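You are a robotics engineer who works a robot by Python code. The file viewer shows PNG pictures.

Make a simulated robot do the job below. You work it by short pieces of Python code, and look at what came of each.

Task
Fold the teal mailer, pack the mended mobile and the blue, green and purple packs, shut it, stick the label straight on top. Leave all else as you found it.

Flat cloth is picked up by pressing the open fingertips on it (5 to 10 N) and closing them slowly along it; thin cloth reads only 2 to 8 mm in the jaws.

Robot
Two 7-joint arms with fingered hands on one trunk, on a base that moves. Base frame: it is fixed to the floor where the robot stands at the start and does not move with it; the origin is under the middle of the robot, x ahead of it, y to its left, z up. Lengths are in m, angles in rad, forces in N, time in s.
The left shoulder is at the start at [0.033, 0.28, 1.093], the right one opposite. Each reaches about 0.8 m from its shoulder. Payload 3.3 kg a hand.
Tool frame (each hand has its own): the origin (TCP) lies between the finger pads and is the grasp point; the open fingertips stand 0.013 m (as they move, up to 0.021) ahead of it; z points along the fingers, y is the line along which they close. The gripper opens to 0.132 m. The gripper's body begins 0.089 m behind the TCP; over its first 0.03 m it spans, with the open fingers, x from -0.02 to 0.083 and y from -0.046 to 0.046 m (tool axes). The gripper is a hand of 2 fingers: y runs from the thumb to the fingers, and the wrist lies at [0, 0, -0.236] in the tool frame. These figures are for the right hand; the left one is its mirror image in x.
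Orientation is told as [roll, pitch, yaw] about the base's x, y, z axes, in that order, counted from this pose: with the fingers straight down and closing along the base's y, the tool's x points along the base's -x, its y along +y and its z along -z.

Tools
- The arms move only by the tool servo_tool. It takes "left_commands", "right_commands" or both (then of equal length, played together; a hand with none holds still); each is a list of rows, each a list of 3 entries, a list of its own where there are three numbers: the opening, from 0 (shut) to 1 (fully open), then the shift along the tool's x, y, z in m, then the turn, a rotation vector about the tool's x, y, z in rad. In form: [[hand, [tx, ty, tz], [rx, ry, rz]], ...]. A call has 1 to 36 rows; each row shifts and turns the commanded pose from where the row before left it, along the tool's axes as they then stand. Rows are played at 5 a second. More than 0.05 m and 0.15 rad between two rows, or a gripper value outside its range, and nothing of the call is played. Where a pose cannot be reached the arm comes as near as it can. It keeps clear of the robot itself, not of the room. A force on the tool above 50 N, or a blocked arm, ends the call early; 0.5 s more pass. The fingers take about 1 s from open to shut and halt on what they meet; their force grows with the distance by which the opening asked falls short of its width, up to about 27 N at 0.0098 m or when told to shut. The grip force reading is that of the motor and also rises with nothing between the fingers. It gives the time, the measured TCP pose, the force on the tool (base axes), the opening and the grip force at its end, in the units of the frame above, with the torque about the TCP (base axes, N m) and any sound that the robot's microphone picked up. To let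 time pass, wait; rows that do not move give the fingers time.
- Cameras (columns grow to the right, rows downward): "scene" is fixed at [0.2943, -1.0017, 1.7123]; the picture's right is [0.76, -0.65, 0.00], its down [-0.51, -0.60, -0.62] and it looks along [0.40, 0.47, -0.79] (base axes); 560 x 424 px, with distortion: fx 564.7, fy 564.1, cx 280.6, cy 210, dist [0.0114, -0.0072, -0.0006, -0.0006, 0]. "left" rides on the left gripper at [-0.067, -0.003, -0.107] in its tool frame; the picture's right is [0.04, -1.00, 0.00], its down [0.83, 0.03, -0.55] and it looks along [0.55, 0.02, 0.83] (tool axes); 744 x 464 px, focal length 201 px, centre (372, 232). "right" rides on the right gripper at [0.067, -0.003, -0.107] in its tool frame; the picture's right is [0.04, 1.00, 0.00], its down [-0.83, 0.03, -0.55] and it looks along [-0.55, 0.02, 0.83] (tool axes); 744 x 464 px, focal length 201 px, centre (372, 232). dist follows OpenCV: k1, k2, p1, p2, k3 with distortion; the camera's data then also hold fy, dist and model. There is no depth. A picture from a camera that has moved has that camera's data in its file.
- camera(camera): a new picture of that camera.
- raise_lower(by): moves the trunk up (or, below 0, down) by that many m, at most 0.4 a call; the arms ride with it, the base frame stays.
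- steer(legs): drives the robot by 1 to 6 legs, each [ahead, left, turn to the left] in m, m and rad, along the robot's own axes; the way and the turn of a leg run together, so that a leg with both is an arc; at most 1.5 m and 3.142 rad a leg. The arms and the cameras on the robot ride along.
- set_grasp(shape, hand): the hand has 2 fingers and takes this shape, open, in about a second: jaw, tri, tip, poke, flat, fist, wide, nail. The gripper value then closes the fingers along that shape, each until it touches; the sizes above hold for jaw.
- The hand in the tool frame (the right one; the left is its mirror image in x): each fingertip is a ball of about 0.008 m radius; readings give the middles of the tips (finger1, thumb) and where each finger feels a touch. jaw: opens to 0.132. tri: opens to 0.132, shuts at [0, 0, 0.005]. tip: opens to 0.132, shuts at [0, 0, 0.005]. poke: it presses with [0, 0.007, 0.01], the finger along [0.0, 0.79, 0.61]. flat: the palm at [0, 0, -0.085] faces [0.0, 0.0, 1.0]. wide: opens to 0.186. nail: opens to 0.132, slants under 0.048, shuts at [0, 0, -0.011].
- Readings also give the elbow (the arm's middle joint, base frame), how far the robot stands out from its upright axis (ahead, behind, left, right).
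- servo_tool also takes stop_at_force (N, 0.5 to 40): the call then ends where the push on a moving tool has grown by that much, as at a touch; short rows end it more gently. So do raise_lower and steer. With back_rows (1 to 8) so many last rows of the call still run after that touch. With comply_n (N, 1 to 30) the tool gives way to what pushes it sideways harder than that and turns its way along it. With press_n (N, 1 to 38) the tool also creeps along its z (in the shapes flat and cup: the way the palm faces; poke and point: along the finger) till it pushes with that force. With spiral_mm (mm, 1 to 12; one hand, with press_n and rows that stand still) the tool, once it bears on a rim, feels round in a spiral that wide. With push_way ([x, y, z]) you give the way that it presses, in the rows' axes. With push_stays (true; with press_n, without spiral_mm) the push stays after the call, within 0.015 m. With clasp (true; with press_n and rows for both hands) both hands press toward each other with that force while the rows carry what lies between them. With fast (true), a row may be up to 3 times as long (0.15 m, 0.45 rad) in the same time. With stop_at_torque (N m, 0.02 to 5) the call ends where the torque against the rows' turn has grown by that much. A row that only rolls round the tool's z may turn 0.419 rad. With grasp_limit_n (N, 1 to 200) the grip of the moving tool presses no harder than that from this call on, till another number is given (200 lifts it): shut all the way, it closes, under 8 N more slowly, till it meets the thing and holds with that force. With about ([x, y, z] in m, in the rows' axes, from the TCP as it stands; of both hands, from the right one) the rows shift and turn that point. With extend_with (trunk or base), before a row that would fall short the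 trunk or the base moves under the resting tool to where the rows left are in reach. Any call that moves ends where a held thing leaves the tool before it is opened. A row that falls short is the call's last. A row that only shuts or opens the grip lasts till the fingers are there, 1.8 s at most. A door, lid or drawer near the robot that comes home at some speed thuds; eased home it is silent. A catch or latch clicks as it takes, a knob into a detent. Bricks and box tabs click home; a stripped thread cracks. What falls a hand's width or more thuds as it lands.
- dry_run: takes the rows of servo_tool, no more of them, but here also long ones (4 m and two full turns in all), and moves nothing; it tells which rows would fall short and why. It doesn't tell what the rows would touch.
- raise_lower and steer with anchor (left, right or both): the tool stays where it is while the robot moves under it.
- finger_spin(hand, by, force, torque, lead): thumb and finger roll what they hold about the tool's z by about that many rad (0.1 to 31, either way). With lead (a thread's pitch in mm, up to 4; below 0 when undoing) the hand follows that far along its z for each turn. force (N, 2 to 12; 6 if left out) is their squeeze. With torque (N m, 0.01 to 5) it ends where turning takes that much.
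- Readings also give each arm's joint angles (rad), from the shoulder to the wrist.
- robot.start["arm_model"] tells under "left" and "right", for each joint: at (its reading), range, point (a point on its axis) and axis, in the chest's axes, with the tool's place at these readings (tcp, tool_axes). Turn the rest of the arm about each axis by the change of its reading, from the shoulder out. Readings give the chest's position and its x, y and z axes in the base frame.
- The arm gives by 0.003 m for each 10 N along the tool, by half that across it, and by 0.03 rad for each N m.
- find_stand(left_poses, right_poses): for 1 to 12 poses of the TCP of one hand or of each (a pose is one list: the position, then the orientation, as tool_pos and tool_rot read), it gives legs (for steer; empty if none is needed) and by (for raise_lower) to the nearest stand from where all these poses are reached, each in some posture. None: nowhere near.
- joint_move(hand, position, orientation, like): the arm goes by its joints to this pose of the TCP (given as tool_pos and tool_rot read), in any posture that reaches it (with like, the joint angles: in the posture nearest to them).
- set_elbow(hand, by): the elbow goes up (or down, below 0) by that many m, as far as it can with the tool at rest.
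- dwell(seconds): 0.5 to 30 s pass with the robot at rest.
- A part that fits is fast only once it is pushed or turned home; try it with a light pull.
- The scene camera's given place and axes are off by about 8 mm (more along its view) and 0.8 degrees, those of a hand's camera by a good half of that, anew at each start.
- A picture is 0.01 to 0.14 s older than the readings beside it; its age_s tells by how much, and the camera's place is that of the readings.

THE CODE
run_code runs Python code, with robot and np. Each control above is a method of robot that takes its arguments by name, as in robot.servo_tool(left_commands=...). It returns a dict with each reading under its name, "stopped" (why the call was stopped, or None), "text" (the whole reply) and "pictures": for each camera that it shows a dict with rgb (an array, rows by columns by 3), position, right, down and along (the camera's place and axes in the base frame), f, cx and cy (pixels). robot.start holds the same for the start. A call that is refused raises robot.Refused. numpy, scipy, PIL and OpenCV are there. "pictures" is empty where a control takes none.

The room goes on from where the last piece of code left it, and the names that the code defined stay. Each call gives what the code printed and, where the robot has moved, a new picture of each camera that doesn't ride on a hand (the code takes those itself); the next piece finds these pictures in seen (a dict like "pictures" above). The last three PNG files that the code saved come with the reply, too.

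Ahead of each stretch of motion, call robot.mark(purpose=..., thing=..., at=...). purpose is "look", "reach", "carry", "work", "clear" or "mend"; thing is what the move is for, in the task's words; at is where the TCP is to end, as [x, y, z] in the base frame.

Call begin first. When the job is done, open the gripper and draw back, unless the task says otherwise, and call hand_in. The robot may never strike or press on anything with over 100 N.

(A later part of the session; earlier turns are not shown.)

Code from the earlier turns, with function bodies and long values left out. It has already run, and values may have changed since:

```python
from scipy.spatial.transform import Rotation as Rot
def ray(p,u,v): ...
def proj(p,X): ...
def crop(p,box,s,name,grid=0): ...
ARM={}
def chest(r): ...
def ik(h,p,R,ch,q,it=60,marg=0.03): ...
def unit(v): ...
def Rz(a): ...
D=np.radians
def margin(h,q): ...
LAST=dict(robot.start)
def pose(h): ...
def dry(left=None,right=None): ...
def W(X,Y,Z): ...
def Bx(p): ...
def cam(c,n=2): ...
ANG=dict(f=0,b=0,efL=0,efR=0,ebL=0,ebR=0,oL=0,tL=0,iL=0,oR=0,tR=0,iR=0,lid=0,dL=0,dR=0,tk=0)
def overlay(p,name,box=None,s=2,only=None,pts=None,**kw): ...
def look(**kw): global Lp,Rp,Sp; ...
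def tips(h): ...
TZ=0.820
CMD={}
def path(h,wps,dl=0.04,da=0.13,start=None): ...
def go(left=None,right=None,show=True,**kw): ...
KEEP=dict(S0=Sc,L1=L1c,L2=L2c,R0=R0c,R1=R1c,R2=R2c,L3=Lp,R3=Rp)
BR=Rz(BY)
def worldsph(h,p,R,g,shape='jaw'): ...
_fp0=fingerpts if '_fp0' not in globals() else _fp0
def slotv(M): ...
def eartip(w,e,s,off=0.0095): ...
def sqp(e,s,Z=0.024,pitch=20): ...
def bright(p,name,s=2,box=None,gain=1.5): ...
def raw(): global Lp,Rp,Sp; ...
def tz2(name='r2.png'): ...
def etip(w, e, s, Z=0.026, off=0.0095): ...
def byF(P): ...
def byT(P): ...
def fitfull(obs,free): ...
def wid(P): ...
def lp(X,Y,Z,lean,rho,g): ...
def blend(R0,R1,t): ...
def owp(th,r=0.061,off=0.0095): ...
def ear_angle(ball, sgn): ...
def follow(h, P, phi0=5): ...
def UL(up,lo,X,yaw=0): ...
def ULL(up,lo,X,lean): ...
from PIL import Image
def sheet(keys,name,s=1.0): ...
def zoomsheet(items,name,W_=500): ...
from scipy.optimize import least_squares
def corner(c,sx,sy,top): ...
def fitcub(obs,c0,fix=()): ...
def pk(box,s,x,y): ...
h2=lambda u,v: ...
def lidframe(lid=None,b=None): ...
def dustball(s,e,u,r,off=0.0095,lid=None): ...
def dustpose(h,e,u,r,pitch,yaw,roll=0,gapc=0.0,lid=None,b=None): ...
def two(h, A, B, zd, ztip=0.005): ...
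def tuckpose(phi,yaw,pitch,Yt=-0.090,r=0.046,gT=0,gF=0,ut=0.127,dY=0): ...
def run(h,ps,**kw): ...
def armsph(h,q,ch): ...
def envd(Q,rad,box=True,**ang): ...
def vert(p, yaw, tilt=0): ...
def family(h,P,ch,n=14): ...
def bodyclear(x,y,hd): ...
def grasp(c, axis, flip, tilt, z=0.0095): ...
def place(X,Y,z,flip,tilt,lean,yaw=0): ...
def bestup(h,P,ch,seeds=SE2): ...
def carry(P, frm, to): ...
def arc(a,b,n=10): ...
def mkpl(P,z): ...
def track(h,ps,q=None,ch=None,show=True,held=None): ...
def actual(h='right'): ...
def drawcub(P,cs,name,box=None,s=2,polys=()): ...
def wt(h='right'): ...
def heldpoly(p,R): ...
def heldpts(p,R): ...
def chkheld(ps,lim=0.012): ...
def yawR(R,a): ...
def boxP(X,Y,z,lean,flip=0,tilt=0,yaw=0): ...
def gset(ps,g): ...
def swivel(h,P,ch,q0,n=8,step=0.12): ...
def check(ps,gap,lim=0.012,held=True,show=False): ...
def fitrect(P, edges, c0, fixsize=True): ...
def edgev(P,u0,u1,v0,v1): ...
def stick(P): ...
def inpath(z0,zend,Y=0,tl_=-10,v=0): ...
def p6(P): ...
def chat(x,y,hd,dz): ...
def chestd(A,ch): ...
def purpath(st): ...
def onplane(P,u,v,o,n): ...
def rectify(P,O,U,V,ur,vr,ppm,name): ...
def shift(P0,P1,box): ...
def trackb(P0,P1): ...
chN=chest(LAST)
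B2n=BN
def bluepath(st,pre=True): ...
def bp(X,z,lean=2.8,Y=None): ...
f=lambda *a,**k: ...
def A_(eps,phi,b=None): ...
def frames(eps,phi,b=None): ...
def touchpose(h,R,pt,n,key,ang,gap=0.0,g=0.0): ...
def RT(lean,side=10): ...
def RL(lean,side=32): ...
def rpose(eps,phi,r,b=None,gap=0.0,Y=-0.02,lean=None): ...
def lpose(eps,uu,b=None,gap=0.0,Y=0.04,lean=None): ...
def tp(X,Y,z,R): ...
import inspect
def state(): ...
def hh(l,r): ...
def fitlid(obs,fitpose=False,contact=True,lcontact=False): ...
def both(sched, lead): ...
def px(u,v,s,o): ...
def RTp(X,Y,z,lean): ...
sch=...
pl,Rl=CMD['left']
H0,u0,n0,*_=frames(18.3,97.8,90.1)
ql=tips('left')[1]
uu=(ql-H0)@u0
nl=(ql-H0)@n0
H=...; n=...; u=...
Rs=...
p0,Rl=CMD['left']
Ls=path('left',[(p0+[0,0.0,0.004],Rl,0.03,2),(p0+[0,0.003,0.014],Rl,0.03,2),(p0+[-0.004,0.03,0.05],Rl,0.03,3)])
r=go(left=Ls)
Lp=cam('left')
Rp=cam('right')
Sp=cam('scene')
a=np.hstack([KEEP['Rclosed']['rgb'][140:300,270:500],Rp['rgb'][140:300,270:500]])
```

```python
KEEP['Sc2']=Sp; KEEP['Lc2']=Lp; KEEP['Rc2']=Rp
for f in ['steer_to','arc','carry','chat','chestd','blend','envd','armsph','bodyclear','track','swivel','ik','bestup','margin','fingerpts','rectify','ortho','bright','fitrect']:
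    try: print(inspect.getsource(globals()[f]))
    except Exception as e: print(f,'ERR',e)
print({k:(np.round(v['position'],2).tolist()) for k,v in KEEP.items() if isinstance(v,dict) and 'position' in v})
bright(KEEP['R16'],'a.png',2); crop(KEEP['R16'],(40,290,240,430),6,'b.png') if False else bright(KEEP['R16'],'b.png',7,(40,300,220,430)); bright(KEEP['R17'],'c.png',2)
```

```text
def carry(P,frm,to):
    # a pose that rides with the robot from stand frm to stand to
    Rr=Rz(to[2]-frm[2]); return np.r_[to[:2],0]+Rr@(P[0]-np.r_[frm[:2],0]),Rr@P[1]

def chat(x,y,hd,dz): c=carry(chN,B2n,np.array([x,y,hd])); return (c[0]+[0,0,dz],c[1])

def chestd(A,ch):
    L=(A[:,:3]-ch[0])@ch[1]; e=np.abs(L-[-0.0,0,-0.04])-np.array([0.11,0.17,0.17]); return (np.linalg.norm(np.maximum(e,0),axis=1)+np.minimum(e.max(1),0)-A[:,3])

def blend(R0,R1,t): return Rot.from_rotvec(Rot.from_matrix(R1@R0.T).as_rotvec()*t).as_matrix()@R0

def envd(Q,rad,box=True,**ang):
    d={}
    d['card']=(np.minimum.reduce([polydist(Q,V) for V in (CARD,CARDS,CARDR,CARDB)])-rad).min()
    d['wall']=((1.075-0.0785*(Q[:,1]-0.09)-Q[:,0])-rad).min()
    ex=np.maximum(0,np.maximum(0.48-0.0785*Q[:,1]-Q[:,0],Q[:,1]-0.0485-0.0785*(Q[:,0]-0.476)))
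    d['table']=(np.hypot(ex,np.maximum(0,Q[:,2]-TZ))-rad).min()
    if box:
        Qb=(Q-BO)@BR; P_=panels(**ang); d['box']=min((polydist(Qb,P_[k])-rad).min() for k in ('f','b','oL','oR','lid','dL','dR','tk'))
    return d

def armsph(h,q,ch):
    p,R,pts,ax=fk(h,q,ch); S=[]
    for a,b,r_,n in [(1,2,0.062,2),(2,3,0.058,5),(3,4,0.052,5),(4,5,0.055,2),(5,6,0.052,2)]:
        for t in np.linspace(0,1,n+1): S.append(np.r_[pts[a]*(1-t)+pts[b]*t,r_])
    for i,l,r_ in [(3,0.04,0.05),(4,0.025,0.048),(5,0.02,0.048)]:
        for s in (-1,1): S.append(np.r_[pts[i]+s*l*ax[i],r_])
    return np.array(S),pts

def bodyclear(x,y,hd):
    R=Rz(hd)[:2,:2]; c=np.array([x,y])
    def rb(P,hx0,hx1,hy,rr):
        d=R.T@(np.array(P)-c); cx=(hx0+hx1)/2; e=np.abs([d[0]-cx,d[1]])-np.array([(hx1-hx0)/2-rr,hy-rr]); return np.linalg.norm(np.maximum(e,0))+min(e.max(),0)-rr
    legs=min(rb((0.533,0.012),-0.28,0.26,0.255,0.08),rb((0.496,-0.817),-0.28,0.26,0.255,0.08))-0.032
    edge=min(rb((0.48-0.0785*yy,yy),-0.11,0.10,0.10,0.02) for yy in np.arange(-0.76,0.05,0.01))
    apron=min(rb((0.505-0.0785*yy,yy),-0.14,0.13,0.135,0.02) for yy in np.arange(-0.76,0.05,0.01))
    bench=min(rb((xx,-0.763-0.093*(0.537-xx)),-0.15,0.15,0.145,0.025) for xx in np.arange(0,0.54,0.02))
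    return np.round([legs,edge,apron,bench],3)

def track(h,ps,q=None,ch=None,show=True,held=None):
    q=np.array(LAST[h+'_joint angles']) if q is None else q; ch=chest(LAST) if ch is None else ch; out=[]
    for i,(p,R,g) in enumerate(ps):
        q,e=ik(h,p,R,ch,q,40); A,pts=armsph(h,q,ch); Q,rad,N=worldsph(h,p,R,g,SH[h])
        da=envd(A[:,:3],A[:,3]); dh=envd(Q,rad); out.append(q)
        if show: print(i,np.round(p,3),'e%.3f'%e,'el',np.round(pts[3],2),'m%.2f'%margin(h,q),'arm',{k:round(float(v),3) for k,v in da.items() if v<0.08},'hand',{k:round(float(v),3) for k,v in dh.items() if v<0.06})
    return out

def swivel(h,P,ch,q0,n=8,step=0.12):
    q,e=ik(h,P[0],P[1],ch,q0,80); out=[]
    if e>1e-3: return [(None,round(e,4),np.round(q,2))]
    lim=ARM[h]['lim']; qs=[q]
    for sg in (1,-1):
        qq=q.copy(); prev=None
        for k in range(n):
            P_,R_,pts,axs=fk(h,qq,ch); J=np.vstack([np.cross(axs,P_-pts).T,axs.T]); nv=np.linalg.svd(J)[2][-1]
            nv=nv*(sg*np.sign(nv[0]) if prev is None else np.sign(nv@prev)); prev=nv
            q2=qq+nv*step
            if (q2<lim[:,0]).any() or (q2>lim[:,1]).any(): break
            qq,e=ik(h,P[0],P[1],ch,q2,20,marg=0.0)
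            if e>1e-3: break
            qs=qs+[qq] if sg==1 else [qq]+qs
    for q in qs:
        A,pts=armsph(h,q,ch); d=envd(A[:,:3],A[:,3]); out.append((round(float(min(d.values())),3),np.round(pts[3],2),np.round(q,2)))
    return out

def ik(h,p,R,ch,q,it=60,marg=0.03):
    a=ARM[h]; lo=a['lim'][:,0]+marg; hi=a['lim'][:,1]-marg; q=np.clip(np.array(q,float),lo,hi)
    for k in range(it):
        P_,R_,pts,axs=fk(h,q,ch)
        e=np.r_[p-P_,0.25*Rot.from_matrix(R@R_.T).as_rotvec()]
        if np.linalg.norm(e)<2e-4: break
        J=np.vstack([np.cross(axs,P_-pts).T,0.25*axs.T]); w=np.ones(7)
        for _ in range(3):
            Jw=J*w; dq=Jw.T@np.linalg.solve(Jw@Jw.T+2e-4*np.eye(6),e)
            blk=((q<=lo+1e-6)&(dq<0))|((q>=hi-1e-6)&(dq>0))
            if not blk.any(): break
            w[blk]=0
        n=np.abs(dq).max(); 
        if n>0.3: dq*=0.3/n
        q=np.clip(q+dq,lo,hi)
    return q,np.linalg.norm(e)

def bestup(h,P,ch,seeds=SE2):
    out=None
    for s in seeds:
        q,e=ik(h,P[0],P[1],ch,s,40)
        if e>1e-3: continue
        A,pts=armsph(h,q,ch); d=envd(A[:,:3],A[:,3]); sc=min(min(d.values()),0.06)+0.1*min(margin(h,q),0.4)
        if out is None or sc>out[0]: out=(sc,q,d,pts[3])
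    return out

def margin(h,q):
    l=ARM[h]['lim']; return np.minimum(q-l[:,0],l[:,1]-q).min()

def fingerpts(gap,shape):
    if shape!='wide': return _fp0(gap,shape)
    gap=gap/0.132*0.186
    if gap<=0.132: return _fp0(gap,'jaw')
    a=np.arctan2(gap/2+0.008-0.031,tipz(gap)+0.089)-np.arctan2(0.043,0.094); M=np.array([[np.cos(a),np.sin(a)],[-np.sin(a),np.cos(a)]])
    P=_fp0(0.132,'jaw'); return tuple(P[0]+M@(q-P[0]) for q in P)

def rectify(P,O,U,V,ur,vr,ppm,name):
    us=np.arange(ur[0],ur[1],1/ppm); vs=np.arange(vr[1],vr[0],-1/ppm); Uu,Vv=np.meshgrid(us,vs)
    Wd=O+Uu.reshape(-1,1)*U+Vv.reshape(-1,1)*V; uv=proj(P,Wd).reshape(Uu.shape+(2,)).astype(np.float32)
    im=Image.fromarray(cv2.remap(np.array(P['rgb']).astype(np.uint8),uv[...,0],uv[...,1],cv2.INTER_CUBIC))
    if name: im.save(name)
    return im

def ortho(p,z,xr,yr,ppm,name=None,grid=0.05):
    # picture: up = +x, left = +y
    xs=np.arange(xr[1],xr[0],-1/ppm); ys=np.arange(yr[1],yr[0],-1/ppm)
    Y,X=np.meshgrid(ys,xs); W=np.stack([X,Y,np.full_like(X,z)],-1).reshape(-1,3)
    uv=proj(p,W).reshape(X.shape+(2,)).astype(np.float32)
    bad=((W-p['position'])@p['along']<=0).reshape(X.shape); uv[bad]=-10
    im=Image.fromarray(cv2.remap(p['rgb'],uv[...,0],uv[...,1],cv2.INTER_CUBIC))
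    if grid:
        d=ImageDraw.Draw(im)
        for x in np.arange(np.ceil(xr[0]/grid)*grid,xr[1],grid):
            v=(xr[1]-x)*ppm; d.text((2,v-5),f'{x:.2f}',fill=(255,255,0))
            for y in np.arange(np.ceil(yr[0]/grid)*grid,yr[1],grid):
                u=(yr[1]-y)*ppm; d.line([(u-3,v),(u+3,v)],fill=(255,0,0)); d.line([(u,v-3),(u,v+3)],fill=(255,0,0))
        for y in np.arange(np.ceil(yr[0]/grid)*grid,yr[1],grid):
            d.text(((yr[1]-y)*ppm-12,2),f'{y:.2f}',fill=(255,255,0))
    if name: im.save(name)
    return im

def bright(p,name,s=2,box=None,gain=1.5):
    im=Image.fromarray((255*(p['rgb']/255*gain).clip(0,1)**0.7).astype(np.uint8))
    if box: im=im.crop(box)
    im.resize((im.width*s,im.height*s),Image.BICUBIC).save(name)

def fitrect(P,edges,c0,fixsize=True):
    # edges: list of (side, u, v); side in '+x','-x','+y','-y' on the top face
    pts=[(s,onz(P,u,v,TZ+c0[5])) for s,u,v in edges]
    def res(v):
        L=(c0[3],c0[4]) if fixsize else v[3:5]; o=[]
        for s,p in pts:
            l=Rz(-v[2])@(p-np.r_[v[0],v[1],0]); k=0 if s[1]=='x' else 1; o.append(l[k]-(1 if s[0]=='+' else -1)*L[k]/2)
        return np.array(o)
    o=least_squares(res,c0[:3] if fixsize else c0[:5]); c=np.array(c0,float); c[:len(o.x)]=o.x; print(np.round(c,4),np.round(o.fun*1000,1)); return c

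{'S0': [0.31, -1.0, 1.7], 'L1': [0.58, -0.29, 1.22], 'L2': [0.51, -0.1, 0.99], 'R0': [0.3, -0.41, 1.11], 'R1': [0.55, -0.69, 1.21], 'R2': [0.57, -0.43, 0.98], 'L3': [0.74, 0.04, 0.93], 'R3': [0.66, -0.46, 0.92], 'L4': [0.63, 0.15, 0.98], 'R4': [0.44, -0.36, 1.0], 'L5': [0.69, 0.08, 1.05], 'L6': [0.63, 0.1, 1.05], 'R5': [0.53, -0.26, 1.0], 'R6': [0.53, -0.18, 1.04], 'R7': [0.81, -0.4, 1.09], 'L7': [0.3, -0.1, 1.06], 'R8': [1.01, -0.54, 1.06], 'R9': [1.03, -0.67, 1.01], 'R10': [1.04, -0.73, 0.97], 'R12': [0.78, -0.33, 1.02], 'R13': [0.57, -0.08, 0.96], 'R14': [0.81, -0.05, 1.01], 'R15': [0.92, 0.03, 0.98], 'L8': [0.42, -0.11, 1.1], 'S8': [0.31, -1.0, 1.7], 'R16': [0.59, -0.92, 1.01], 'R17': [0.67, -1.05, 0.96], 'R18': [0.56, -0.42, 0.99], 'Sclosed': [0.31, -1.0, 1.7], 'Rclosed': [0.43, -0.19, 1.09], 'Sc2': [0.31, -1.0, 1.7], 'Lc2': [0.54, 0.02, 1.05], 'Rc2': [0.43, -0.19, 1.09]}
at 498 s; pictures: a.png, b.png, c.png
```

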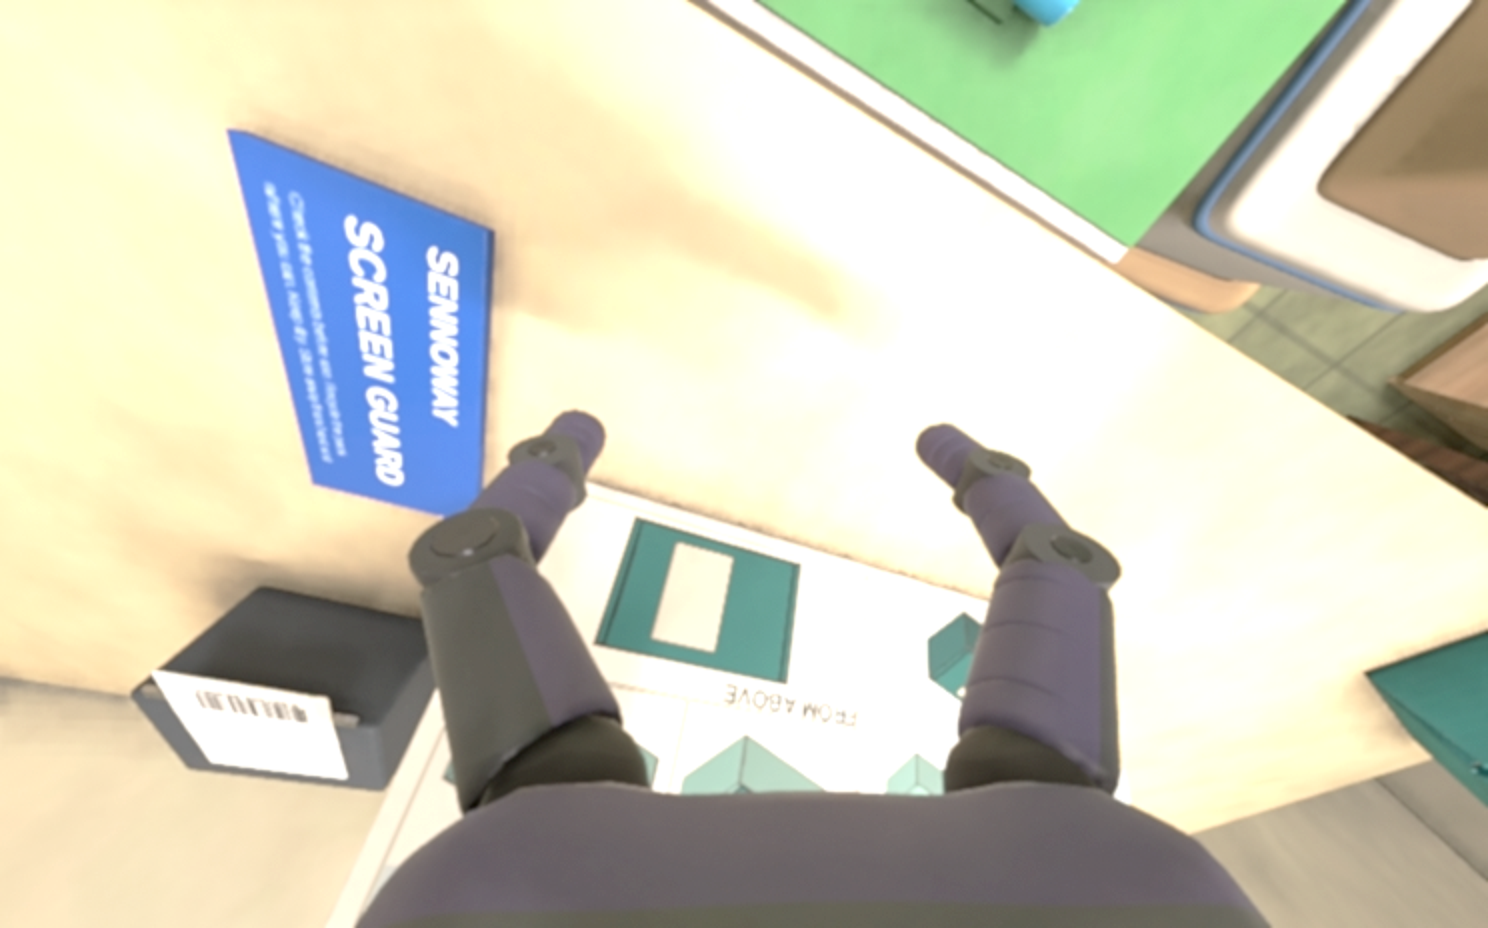

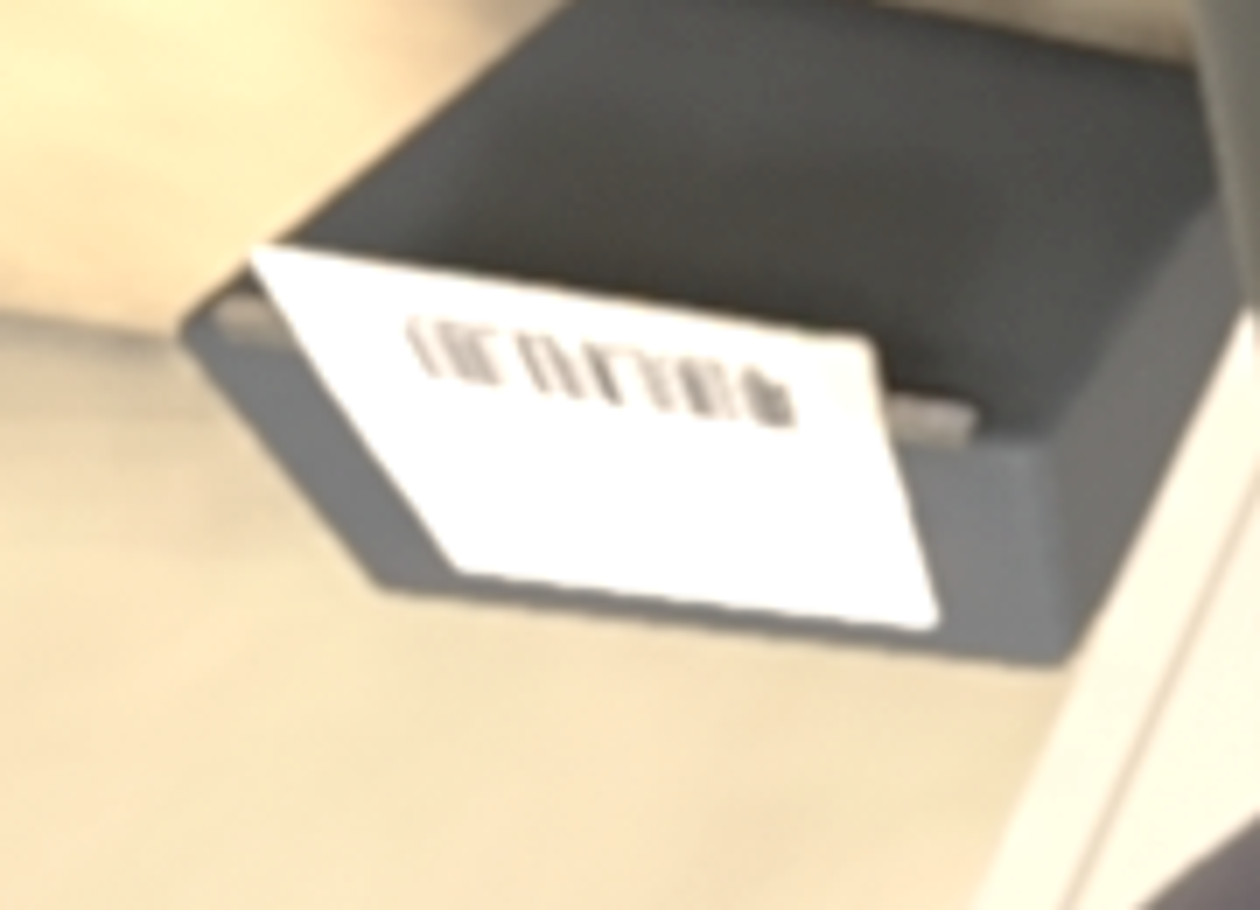

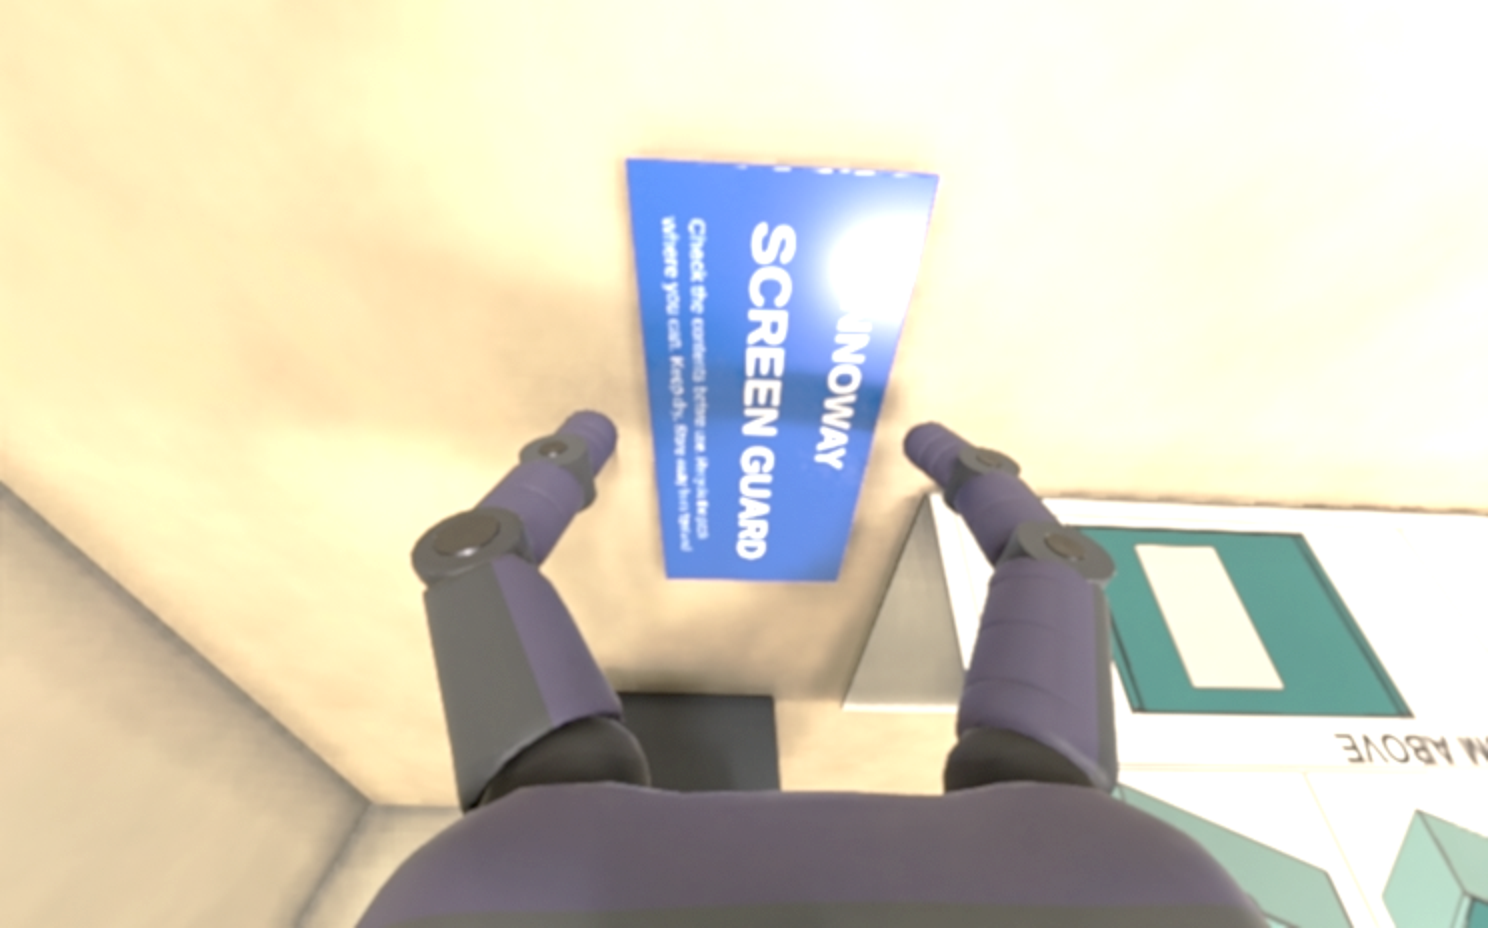

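```python
P16,P17=KEEP['R16'],KEEP['R17']; o16=(40,300)
def dmodel(v):
    x,y,yaw,w,l,h,ov,lw,ll,ly,lz=v; R=Rz(yaw); O=np.array([x,y,0])
    Bk={'nrb':[0,-w/2,TZ],'nlb':[0,w/2,TZ],'nrt':[0,-w/2,TZ+h],'nlt':[0,w/2,TZ+h],'frt':[l,-w/2,TZ+h],'flt':[l,w/2,TZ+h],'flb':[l,w/2,TZ],
        'Lnr':[-ov,ly-lw/2,TZ+h+lz],'Lnl':[-ov,ly+lw/2,TZ+h+lz],'Lfr':[ll-ov,ly-lw/2,TZ+h+lz],'Lfl':[ll-ov,ly+lw/2,TZ+h+lz]}
    return {k:O+R@np.array(q) for k,q in Bk.items()}
obsD=[(P16,'nrb',260/2-.5,586/2-.5),(P16,'nrt',*px(172,330,7,o16)),(P16,'nlt',*px(1030,440,7,o16)),(P16,'frt',*px(375,590,7,o16)),(P16,'flt',*px(1065,668,7,o16)),
 (P16,'Lnr',*px(250,245,7,o16)),(P16,'Lnl',*px(870,338,7,o16)),(P16,'Lfl',*px(940,627,7,o16)),(P16,'Lfr',*px(455,570,7,o16)),(P17,'nlb',773/2-.5,695/2-.5)]
edD=[(P16,'nrb','nlb',420/2,618/2),(P17,'nrb','nlb',630/2,691/2),(P17,'nlb','nlt',780/2,788/2)]
def fD(v):
    M=dmodel(v); r=[proj(p,M[k])[0]-[u,v_] for p,k,u,v_ in obsD]
    for p,a,b,u,v_ in edD:
        o,d=ray(p,u,v_); n=unit(np.cross(M[a]-o,M[b]-o)); r.append([n@d*p['f']])
    r.append([v[9]*300,(v[10]-0.001)*2000]); return np.concatenate(r)
s=least_squares(fD,[0.95,-1.05,0.05,0.11,0.1,0.08,0.035,0.078,0.117,0,0.001],x_scale=0.01); DV=s.x
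print(dict(zip('x y yaw w l h ov lw ll ly lz'.split(),s.x.round(4))),s.fun.round(1)); print({k:v.round(4) for k,v in dmodel(DV).items()})
print(ARM['right']['lim'].round(2)); print([np.round(q,4) for q in _fp0(0,'jaw')],[np.round(q,4) for q in _fp0(0.03,'jaw')])
crop(P16,(40,280,240,410),'b.png',7) if False else Image.fromarray(P16['rgb']).crop((40,280,240,410)).resize((1400,910),Image.BICUBIC).save('b.png')
```

```text
{'x': np.float64(0.9467), 'y': np.float64(-1.0436), 'yaw': np.float64(0.0814), 'w': np.float64(0.119), 'l': np.float64(0.1081), 'h': np.float64(0.0727), 'ov': np.float64(0.0348), 'lw': np.float64(0.0784), 'll': np.float64(0.1213), 'ly': np.float64(-0.0008), 'lz': np.float64(0.001)} [ 0.4 -0.9 -0.1 -1.2  1.   2.3  0.2 -0.6  0.2  0.5 -0.8 -0.4 -0.1  1.2 -0.  -0.2  1.3 -0.7 -0.7 -0.1 -0.1  0.7 -1.4 -0.3  0.1]
{'nrb': array([ 0.9516, -1.1029,  0.82  ]), 'nlb': array([ 0.9419, -0.9843,  0.82  ]), 'nrt': array([ 0.9516, -1.1029,  0.8927]), 'nlt': array([ 0.9419, -0.9843,  0.8927]), 'frt': array([ 1.0593, -1.0941,  0.8927]), 'flt': array([ 1.0496, -0.9755,  0.8927]), 'flb': array([ 1.0496, -0.9755,  0.82  ]), 'Lnr': array([ 0.9153, -1.0864,  0.8937]), 'Lnl': array([ 0.9089, -1.0082,  0.8937]), 'Lfr': array([ 1.0362, -1.0765,  0.8937]), 'Lfl': array([ 1.0298, -0.9984,  0.8937])}
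[[-1.15  2.97]
 [-0.4   2.57]
 [-2.57  2.57]
 [ 0.03  2.51]
 [-1.47  1.47]
 [-2.01  2.01]
 [-3.    3.  ]]
[array([ 0.031, -0.089]), array([ 0.038 , -0.0415]), array([ 0.0196, -0.0106]), array([0.0055, 0.005 ])] [array([ 0.031, -0.089]), array([ 0.0503, -0.045 ]), array([ 0.0335, -0.0132]), array([0.023, 0.005])]
at 498 s; pictures: b.png
```

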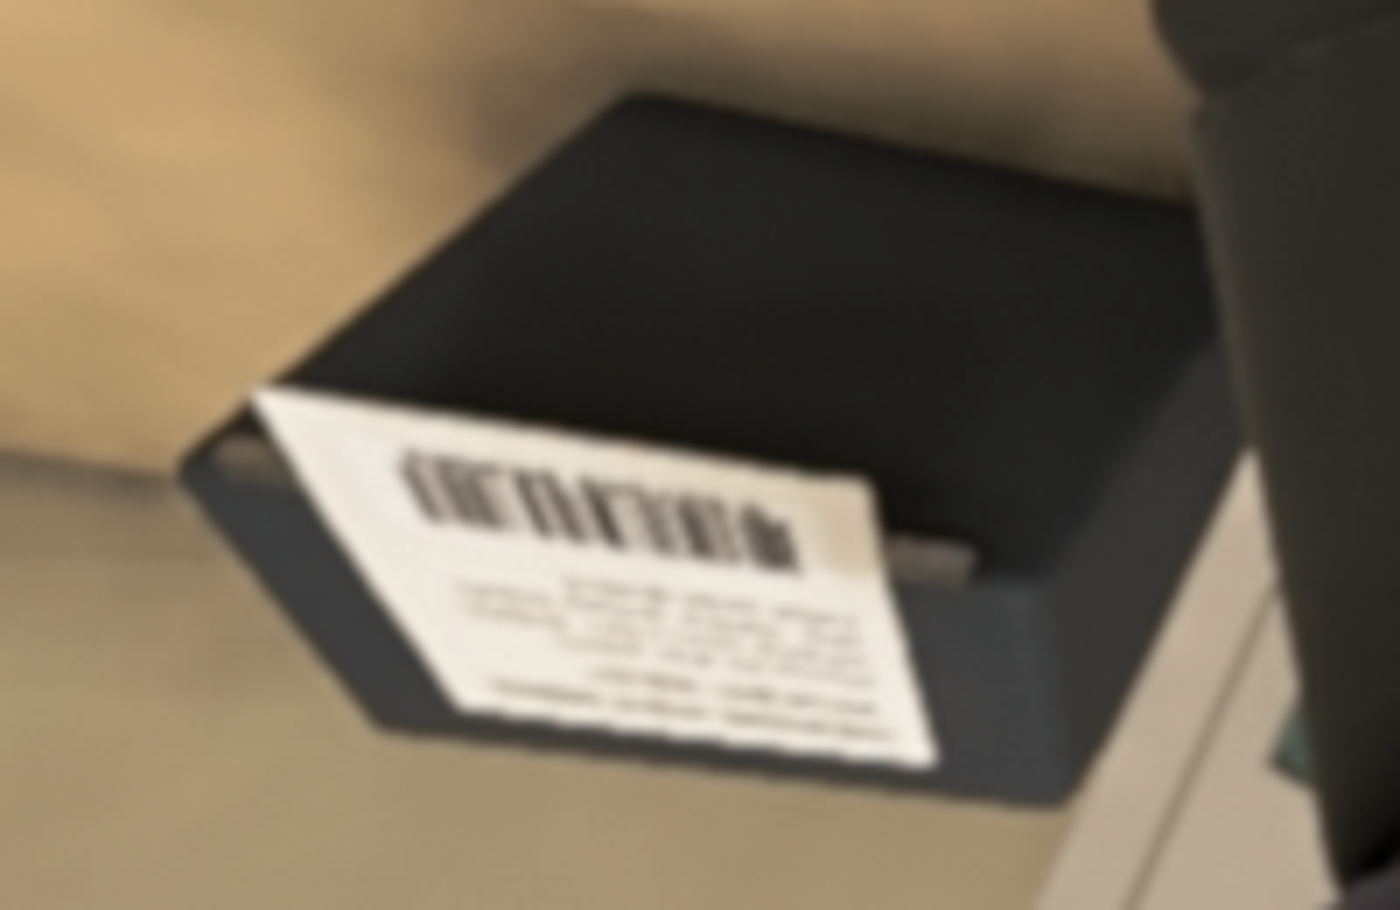

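```python
def RH(yaw,pitch,camside=-1,roll=0):
    z=np.array([np.cos(D(pitch))*np.cos(yaw),np.cos(D(pitch))*np.sin(yaw),-np.sin(D(pitch))]); x=camside*np.array([-np.sin(yaw),np.cos(yaw),0]); y=np.cross(z,x)
    return np.c_[x,y,z]@Rz(D(roll))
LN=np.array([0.9121,-1.0473,0.8937]); LYAW=0.0814
print(chN[0],B2n,chest(LAST)[0],LAST['robot x, y, heading'],LAST['right_joint angles'],LAST['left_joint angles'])
seeds=[np.array(s,float) for s in [LAST['right_joint angles'],[1,0.3,0,1,0,0,0],[1,0.3,-1,1,0,0,1.5],[1,0.3,1,1,0,0,-1.5],[1,0.3,0,1,0,0,1.5],[1,0.3,0,1,0,0,-1.5],[1.5,0.2,-1.8,1,-1,0,2.5],[1.5,0.2,-1.8,1,0,0,0]]]
def benchd(A): 
    e=np.c_[np.maximum(0,A[:,0]-0.55),np.maximum(0,A[:,1]+0.76),np.maximum(0,A[:,2]-0.86)]; return float((np.linalg.norm(e,axis=1)-A[:,3]).min())
for cs in (-1,1):
    R=RH(LYAW,4,cs); p=LN+R[:,2]*0.009
    Q,rad,N=worldsph('right',p,R,0.2,'jaw'); print('cam',cs,{k:round(float(v),3) for k,v in envd(Q,rad).items()})
    for st in [(0.285,-0.485,D(12)),(0.3,-0.5,0),(0.29,-0.5,-0.15),(0.27,-0.5,-0.3),(0.3,-0.5,0.5)]:
      for dz in (0,-0.08,-0.15):
        ch=chat(*st,dz); out=[]
        for s in seeds:
            q,e=ik('right',p,R,ch,s,60)
            if e<1e-3:
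                A,pts=armsph('right',q,ch); d=envd(A[:,:3],A[:,3]); out.append((round(float(min(min(d.values()),benchd(A))),3),np.round(q,2).tolist(),np.round(pts[3],2).tolist()))
        print('  ',np.round(st,2),dz,round(ch[0][2],3),bodyclear(*st),len(out),sorted(out)[-1:] if out else round(e,3))
```

```text
[ 0.2922 -0.4863  1.2366] [ 0.2854 -0.4884  0.22  ] [ 0.2158 -0.1604  1.2382] [0.2075, -0.1659, 0.201] [2.037, 0.141, -1.798, 2.22, -1.114, 0.059, 2.313] [1.705, 0.225, -1.866, 1.349, -0.923, 0.585, 0.932]
cam -1 {'card': 0.073, 'wall': 0.229, 'table': 0.015, 'box': 0.771}
   [ 0.28 -0.48  0.21] 0 1.237 [0.082 0.123 0.113 0.141] 3 [(0.029, [0.34, 0.8, -0.06, 0.5, -0.17, 0.7, -2.48], [0.5, -0.94, 1.05])]
   [ 0.28 -0.48  0.21] -0.08 1.157 [0.082 0.123 0.113 0.141] 7 [(0.029, [0.06, 0.85, 0.31, 1.03, -0.32, 0.34, -2.45], [0.45, -0.96, 0.97])]
   [ 0.28 -0.48  0.21] -0.15 1.087 [0.082 0.123 0.113 0.141] 8 [(0.023, [1.53, 1.38, -2.53, 1.16, 0.88, -0.06, -1.23], [0.49, -1.01, 1.06])]
   [ 0.3 -0.5  0. ] 0 1.237 [0.031 0.113 0.105 0.128] 0 0.004
   [ 0.3 -0.5  0. ] -0.08 1.157 [0.031 0.113 0.105 0.128] 7 [(0.03, [0.47, 0.74, -0.09, 0.91, -0.34, 0.31, -2.53], [0.44, -0.97, 0.97])]
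   [ 0.3 -0.5  0. ] -0.15 1.087 [0.031 0.113 0.105 0.128] 8 [(0.023, [1.51, 1.05, -2.48, 1.06, 0.81, -0.1, -1.18], [0.48, -1.02, 1.05])]
   [ 0.29 -0.5  -0.15] 0 1.237 [0.017 0.113 0.1   0.113] 0 0.036
   [ 0.29 -0.5  -0.15] -0.08 1.157 [0.017 0.113 0.1   0.113] 5 [(0.028, [1.01, 0.5, -0.73, 0.22, -0.18, 0.63, -2.4], [0.49, -0.93, 1.03])]
   [ 0.29 -0.5  -0.15] -0.15 1.087 [0.017 0.113 0.1   0.113] 7 [(0.025, [1.38, 0.69, -2.43, 0.62, 0.75, -0.0, -0.95], [0.47, -0.98, 1.02])]
   [ 0.27 -0.5  -0.3 ] 0 1.237 [0.031 0.125 0.109 0.103] 0 0.079
   [ 0.27 -0.5  -0.3 ] -0.08 1.157 [0.031 0.125 0.109 0.103] 0 0.046
   [ 0.27 -0.5  -0.3 ] -0.15 1.087 [0.031 0.125 0.109 0.103] 0 0.023
   [ 0.3 -0.5  0.5] 0 1.237 [0.085 0.093 0.076 0.099] 6 [(0.032, [-0.0, 0.99, -1.98, 0.12, 1.2, -0.6, -0.49], [0.55, -0.94, 1.06])]
   [ 0.3 -0.5  0.5] -0.08 1.157 [0.085 0.093 0.076 0.099] 7 [(0.025, [2.41, 2.41, -2.35, 1.33, -0.04, 0.39, -2.18], [0.45, -0.97, 0.99])]
   [ 0.3 -0.5  0.5] -0.15 1.087 [0.085 0.093 0.076 0.099] 5 [(0.023, [2.09, 2.31, -2.25, 1.53, 0.14, 0.26, -1.92], [0.43, -1.01, 0.99])]
cam 1 {'card': 0.015, 'wall': 0.229, 'table': 0.015, 'box': 0.733}
   [ 0.28 -0.48  0.21] 0 1.237 [0.082 0.123 0.113 0.141] 7 [(0.034, [0.48, 0.79, 0.09, 0.28, -0.48, 0.74, 0.32], [0.52, -0.93, 1.07])]
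   [ 0.28 -0.48  0.21] -0.08 1.157 [0.082 0.123 0.113 0.141] 8 [(0.03, [0.12, 0.78, 0.47, 1.0, -0.51, 0.3, 0.51], [0.45, -0.95, 0.96])]
   [ 0.28 -0.48  0.21] -0.15 1.087 [0.082 0.123 0.113 0.141] 7 [(0.022, [1.25, 1.43, -2.12, 1.18, 0.79, 0.01, 1.82], [0.48, -1.02, 1.05])]
   [ 0.3 -0.5  0. ] 0 1.237 [0.031 0.113 0.105 0.128] 0 0.004
   [ 0.3 -0.5  0. ] -0.08 1.157 [0.031 0.113 0.105 0.128] 8 [(0.03, [0.49, 0.65, 0.16, 0.85, -0.55, 0.24, 0.37], [0.45, -0.96, 0.97])]
   [ 0.3 -0.5  0. ] -0.15 1.087 [0.031 0.113 0.105 0.128] 8 [(0.022, [1.33, 1.13, -2.08, 1.11, 0.66, 0.01, 1.78], [0.46, -1.03, 1.04])]
   [ 0.29 -0.5  -0.15] 0 1.237 [0.017 0.113 0.1   0.113] 0 0.037
   [ 0.29 -0.5  -0.15] -0.08 1.157 [0.017 0.113 0.1   0.113] 8 [(0.028, [1.02, 0.49, -0.72, 0.21, -0.18, 0.64, 0.74], [0.49, -0.93, 1.03])]
   [ 0.29 -0.5  -0.15] -0.15 1.087 [0.017 0.113 0.1   0.113] 8 [(0.023, [0.99, 0.79, -1.06, 0.84, 0.05, 0.29, 1.2], [0.43, -0.99, 0.97])]
   [ 0.27 -0.5  -0.3 ] 0 1.237 [0.031 0.125 0.109 0.103] 0 0.079
   [ 0.27 -0.5  -0.3 ] -0.08 1.157 [0.031 0.125 0.109 0.103] 0 0.047
   [ 0.27 -0.5  -0.3 ] -0.15 1.087 [0.031 0.125 0.109 0.103] 0 0.023
   [ 0.3 -0.5  0.5] 0 1.237 [0.085 0.093 0.076 0.099] 8 [(0.034, [-0.28, 0.63, 1.05, 0.84, -0.68, 0.52, 0.25], [0.5, -0.92, 1.02])]
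   [ 0.3 -0.5  0.5] -0.08 1.157 [0.085 0.093 0.076 0.099] 7 [(0.027, [2.49, 2.46, -2.26, 1.32, -0.2, 0.38, 0.84], [0.45, -0.96, 0.98])]
   [ 0.3 -0.5  0.5] -0.15 1.087 [0.085 0.093 0.076 0.099] 8 [(0.024, [0.15, 1.69, -1.79, 1.28, 1.42, -0.36, 2.05], [0.59, -0.99, 1.09])]
at 498 s; pictures: none, as the robot has not moved
```

```python
def labR(tilt): # label axes in base: columns = along (near->far), left, up
    return BR@Rot.from_euler('y',D(tilt)).as_matrix()
YO=D(13); Rpick=RH(LYAW+YO,2,1); Lab0=Rz(LYAW)
gp=np.array([0.014,0,0])  # grip point in the label frame, from the near edge's middle
ppick=LN+Lab0@gp-Rpick[:,2]*0.005
Rrel=Lab0.T@Rpick; prel=Lab0.T@(ppick-LN)
LL=0.120; LW=0.078
def placeP(tilt,dz=0.0,Xf=0.0615,Y=-0.02):
    Lr=labR(tilt); far=W(Xf,Y,0.0715+dz); near=far-Lr[:,0]*LL; return near+Lr@prel,Lr@Rrel
Q,rad,N=worldsph('right',ppick,Rpick,0.2,'jaw'); print({k:round(float(v),3) for k,v in envd(Q,rad).items()})
PP=placeP(19); print(PP[0].round(3),(PP[0]-0.236*PP[1][:,2]).round(3))
Q,rad,N=worldsph('right',*PP,0.0,'jaw'); print({k:round(float(v),4) for k,v in envd(Q,rad).items()})
lseeds=[np.array(LAST['left_joint angles']),np.array([1.2,0.3,-1,1,0,0.5,0.5]),np.array([0.6,0.3,0,1,0,0.5,0])]
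res=[]
for x in (0.0,0.05,0.1,0.15,0.2):
  for y in (-0.1,0.0,0.1,0.2):
    for hd in (-0.5,-0.25,0,0.25):
      bc=bodyclear(x,y,hd)
      if bc.min()<0.03: continue
      ch=chat(x,y,hd,-0.08); best=None
      for s in seeds[:5]:
        q,e=ik('right',*PP,ch,s,40)
        if e<1e-3:
            A,pts=armsph('right',q,ch); d=min(min(envd(A[:,:3],A[:,3]).values()),chestd(A[9:],ch).min()); sc=min(d,0.05)+0.05*min(margin('right',q),0.4)
            if best is None or sc>best[0]: best=(sc,q,d)
      if best is None or best[2]<0.02: continue
      ok=[]
      for lean in (0,20,35):
        R=RL(lean,32); q2,e=ik('left',W(0.045,-0.02,0.088),R,ch,lseeds[0],40)
        if e<1e-3: ok.append((lean,round(float(q2[3]),2)))
      if ok: res.append((round(best[0],3),(x,y,hd),bc.min(),np.round(best[1],2).tolist(),ok))
for r_ in sorted(res,key=lambda t:-t[0])[:30]: print(r_)
```

```text
{'card': 0.042, 'wall': 0.229, 'table': 0.014, 'box': 0.759}
[ 0.56  -0.148  0.93 ] [ 0.344 -0.193  1.012]
{'card': 0.4223, 'wall': 0.5186, 'table': 0.0769, 'box': 0.0085}
(0.07, (0.0, -0.1, -0.25), np.float64(0.204), [0.98, 0.03, -1.37, 1.47, 0.18, -0.97, 1.07], [(20, 0.84), (35, 1.25)])
(0.07, (0.0, -0.1, 0), np.float64(0.241), [1.64, 0.19, -2.04, 1.76, -0.53, -1.17, 2.59], [(35, 0.52)])
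(np.float64(0.07), (0.0, 0.0, -0.5), np.float64(0.184), [1.06, -0.01, -1.31, 1.28, -0.12, -0.64, 1.18], [(20, 1.08), (35, 1.38)])
(0.07, (0.0, 0.0, -0.25), np.float64(0.221), [1.51, 0.29, -1.97, 1.64, -0.02, -0.86, 1.92], [(35, 0.81)])
(0.07, (0.0, 0.1, -0.5), np.float64(0.218), [1.42, 0.21, -1.82, 1.3, -0.03, -0.4, 1.71], [(20, 0.24), (35, 0.85)])
(0.07, (0.05, -0.1, -0.25), np.float64(0.154), [0.95, 0.1, -1.48, 1.69, 0.41, -1.11, 0.93], [(0, 0.33), (20, 1.25), (35, 1.53)])
(0.07, (0.05, 0.0, -0.5), np.float64(0.135), [1.49, 0.08, -1.96, 1.58, -0.01, -0.77, 1.87], [(0, 0.75), (20, 1.38), (35, 1.61)])
(0.07, (0.05, 0.0, -0.25), np.float64(0.173), [1.56, 0.35, -2.07, 1.87, 0.07, -1.02, 1.92], [(20, 0.79), (35, 1.18)])
(0.07, (0.05, 0.1, -0.5), np.float64(0.174), [1.42, 0.35, -1.84, 1.59, 0.01, -0.55, 1.67], [(20, 0.84), (35, 1.15)])
(0.07, (0.1, -0.1, -0.25), np.float64(0.104), [1.01, 0.1, -1.74, 1.86, 0.88, -1.24, 0.71], [(0, 0.96), (20, 1.54), (35, 1.76)])
(0.07, (0.1, 0.0, -0.5), np.float64(0.087), [1.51, 0.16, -2.02, 1.82, 0.07, -0.93, 1.83], [(0, 1.18), (20, 1.62), (35, 1.79)])
(0.07, (0.1, 0.0, -0.25), np.float64(0.125), [0.82, 0.46, -1.4, 2.07, 0.44, -1.09, 0.81], [(0, 0.32), (20, 1.18), (35, 1.43)])
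(0.07, (0.1, 0.1, -0.5), np.float64(0.13), [1.39, 0.48, -1.85, 1.83, 0.07, -0.67, 1.59], [(0, 0.42), (20, 1.16), (35, 1.35)])
(0.07, (0.1, 0.1, -0.25), np.float64(0.149), [0.21, 0.15, -0.16, 2.11, -0.62, -0.92, 0.66], [(35, 0.86)])
(0.07, (0.1, 0.2, -0.5), np.float64(0.178), [1.38, 0.68, -1.8, 1.72, 0.02, -0.37, 1.56], [(35, 0.52)])
(0.07, (0.15, 0.0, -0.5), np.float64(0.04), [0.81, 0.31, -1.39, 2.03, 0.19, -1.02, 0.9], [(0, 1.47), (20, 1.81), (35, 1.94)])
(0.07, (0.15, 0.1, -0.5), np.float64(0.086), [1.32, 0.61, -1.84, 2.04, 0.15, -0.77, 1.45], [(0, 0.94), (20, 1.37), (35, 1.51)])
(0.07, (0.15, 0.2, -0.5), np.float64(0.134), [1.35, 0.83, -1.8, 1.93, 0.06, -0.43, 1.49], [(20, 0.53), (35, 0.83)])
(0.07, (0.2, 0.2, -0.5), np.float64(0.09), [0.29, 0.39, -0.1, 2.08, -1.0, -0.59, 1.0], [(0, 0.57), (20, 0.85), (35, 0.99)])
(np.float64(0.068), (0.05, -0.1, 0), np.float64(0.191), [1.17, 0.28, -1.9, 1.9, 1.1, -1.35, 0.77], [(20, 0.48), (35, 1.07)])
(np.float64(0.066), (0.1, -0.1, -0.5), np.float64(0.084), [0.88, -0.07, -1.5, 1.67, 0.32, -1.04, 0.87], [(0, 1.5), (20, 1.91), (35, 2.09)])
(np.float64(0.064), (0.2, 0.1, -0.5), np.float64(0.042), [0.19, 0.21, -0.33, 2.22, -0.77, -0.88, 0.83], [(0, 1.23), (20, 1.54), (35, 1.62)])
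(np.float64(0.062), (0.05, -0.1, -0.5), np.float64(0.133), [0.94, -0.16, -1.42, 1.43, 0.12, -0.9, 1.01], [(0, 1.17), (20, 1.68), (35, 1.9)])
(np.float64(0.061), (0.15, 0.1, -0.25), np.float64(0.101), [0.08, 0.26, -0.16, 2.3, -0.65, -0.93, 0.78], [(20, 0.85), (35, 1.12)])
(np.float64(0.056), (0.0, -0.1, -0.5), np.float64(0.183), [1.01, -0.28, -1.37, 1.12, 0.02, -0.73, 1.09], [(0, 0.66), (20, 1.41), (35, 1.68)])
(np.float64(0.056), (0.1, 0.0, 0), np.float64(0.141), [1.62, 0.5, -2.04, 2.31, -0.86, -1.49, 2.87], [(35, 0.97)])
(np.float64(0.054), (0.1, -0.1, 0), np.float64(0.141), [0.97, 0.22, -1.24, 2.06, -1.38, -1.67, 2.6], [(20, 1.06), (35, 1.39)])
(np.float64(0.052), (0.15, -0.1, -0.5), np.float64(0.036), [1.68, -0.25, -2.05, 1.87, -0.53, -1.21, 2.64], [(0, 1.77), (20, 2.12), (35, 2.27)])
(np.float64(0.052), (0.2, 0.1, -0.25), np.float64(0.052), [-0.03, 0.53, -0.35, 2.47, -0.33, -0.93, 0.79], [(0, 0.61), (20, 1.13), (35, 1.3)])
(np.float64(0.051), (0.1, -0.1, 0.25), np.float64(0.155), [1.53, 0.44, -2.19, 2.34, 0.1, -1.85, 2.12], [(35, 0.91)])
at 498 s; pictures: none, as the robot has not moved
```

```python
def bestq(h,P,ch,seeds):
    best=None
    for s in seeds:
        q,e=ik(h,P[0],P[1],ch,s,50)
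        if e<1e-3:
            A,pts=armsph(h,q,ch); d=min(min(envd(A[:,:3],A[:,3]).values()),chestd(A[9:],ch).min(),benchd(A)); sc=min(d,0.05)+0.05*min(margin(h,q),0.4)
            if best is None or sc>best[0]: best=(round(float(sc),3),np.round(q,2).tolist(),round(float(d),3),np.round(pts[3],2).tolist())
    return best
for st in [(0.3,-0.5,0.5),(0.3,-0.52,0.4),(0.3,-0.54,0.3),(0.31,-0.52,0.5),(0.29,-0.55,0.4),(0.28,-0.55,0.55),(0.31,-0.53,0.6)]:
    print(st,bodyclear(*st),bestq('right',(ppick,Rpick),chat(*st,0),seeds[:5]))
for st in [(0.1,-0.05,-0.3),(0.12,-0.1,-0.2),(0.1,-0.12,-0.15),(0.13,-0.05,-0.3),(0.1,-0.15,-0.1),(0.08,-0.18,0)]:
    ch=chat(*st,0); print(st,bodyclear(*st),bestq('right',PP,ch,seeds[:5]),[ (l,round(float(ik('left',W(0.045,-0.02,0.088),RL(l,32),ch,lseeds[0],40)[0][3]),2)) for l in (10,20,30)])
cur=np.array(LAST['robot x, y, heading'])
for tgt in [np.array([0.3,-0.525,0.42])]:
    for s in arc(cur,tgt,8):
        o=[]
        for h in ('left','right'):
            P=carry(pose(h),cur,s); Q,rad,N=worldsph(h,*P,0.0,'jaw'); o.append(round(float(min(envd(Q,rad).values())),3))
            A,pts=armsph(h,np.array(LAST[h+'_joint angles']),chat(*s,0)); o.append(round(float(min(envd(A[:,:3],A[:,3]).values())),3))
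        print(s.round(3),bodyclear(*s),o)
```

```text
(0.3, -0.5, 0.5) [0.085 0.093 0.076 0.099] None
(0.3, -0.52, 0.4) [0.063 0.099 0.084 0.087] (0.043, [-0.0, 0.91, 0.24, 0.42, -0.39, 1.03, 0.55], 0.024, [0.54, -0.97, 1.06])
(0.3, -0.54, 0.3) [0.036 0.106 0.094 0.076] (0.045, [0.13, 0.85, 0.18, 0.54, -0.47, 0.87, 0.45], 0.025, [0.52, -1.0, 1.05])
(0.31, -0.52, 0.5) [0.063 0.085 0.068 0.079] (0.044, [-0.33, 0.85, 0.57, 0.57, -0.41, 1.02, 0.56], 0.024, [0.54, -0.97, 1.06])
(0.29, -0.55, 0.4) [0.039 0.111 0.097 0.058] (0.045, [-0.11, 0.82, 0.42, 0.68, -0.45, 0.83, 0.49], 0.025, [0.51, -1.0, 1.05])
(0.28, -0.55, 0.55) [0.054 0.115 0.097 0.048] (0.044, [-0.36, 0.8, 0.65, 0.68, -0.39, 0.91, 0.56], 0.024, [0.52, -0.99, 1.05])
(0.31, -0.53, 0.6) [0.055 0.082 0.063 0.062] (0.043, [-0.53, 0.76, 0.76, 0.66, -0.37, 1.02, 0.59], 0.023, [0.54, -0.97, 1.06])
(0.1, -0.05, -0.3) [0.104 0.259 0.243 0.567] (0.07, [0.67, 0.22, -1.51, 1.74, 0.65, -0.86, 0.64], 0.062, [0.2, -0.41, 1.01]) [(10, 1.16), (20, 1.38), (30, 1.53)]
(0.12, -0.1, -0.2) [0.091 0.248 0.234 0.523] (0.057, [1.54, -0.16, -2.28, 1.81, -0.55, -1.4, 2.87], 0.07, [0.38, -0.37, 1.21]) [(10, 1.25), (20, 1.47), (30, 1.62)]
(0.1, -0.12, -0.15) [0.117 0.272 0.26  0.509] (0.057, [1.51, -0.16, -2.23, 1.73, -0.6, -1.37, 2.86], 0.083, [0.37, -0.37, 1.2]) [(10, 1.06), (20, 1.33), (30, 1.5)]
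(0.13, -0.05, -0.3) [0.075 0.229 0.213 0.564] (0.051, [0.6, 0.24, -1.53, 1.84, 0.8, -0.87, 0.47], 0.031, [0.21, -0.41, 1.0]) [(10, 1.34), (20, 1.53), (30, 1.65)]
(0.1, -0.15, -0.1) [0.125 0.278 0.267 0.484] (0.052, [1.43, -0.18, -2.12, 1.66, -0.82, -1.4, 2.96], 0.078, [0.38, -0.38, 1.18]) [(10, 1.03), (20, 1.31), (30, 1.49)]
(0.08, -0.18, 0) [0.162 0.307 0.299 0.467] (0.057, [0.76, -0.03, -1.75, 1.49, 1.25, -1.07, 0.47], 0.046, [0.3, -0.42, 1.02]) [(10, 0.57), (20, 1.03), (30, 1.27)]
[ 0.208 -0.166  0.201] [0.062 0.175 0.166 0.467] [0.052, 0.172, 0.087, 0.228]
[ 0.215 -0.212  0.228] [0.069 0.17  0.16  0.418] [0.052, 0.167, 0.086, 0.227]
[ 0.223 -0.257  0.256] [0.076 0.163 0.153 0.369] [0.052, 0.168, 0.085, 0.228]
[ 0.233 -0.303  0.283] [0.089 0.155 0.144 0.32 ] [0.052, 0.169, 0.092, 0.234]
[ 0.244 -0.348  0.31 ] [0.108 0.146 0.134 0.271] [0.051, 0.169, 0.108, 0.246]
[ 0.256 -0.393  0.338] [0.132 0.136 0.123 0.223] [0.051, 0.168, 0.132, 0.261]
[ 0.27  -0.437  0.365] [0.149 0.125 0.111 0.175] [0.052, 0.168, 0.159, 0.259]
[ 0.284 -0.481  0.393] [0.104 0.112 0.098 0.128] [0.061, 0.168, 0.159, 0.249]
[ 0.3   -0.525  0.42 ] [0.06  0.098 0.083 0.08 ] [0.074, 0.167, 0.159, 0.235]
at 498 s; pictures: none, as the robot has not moved
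```

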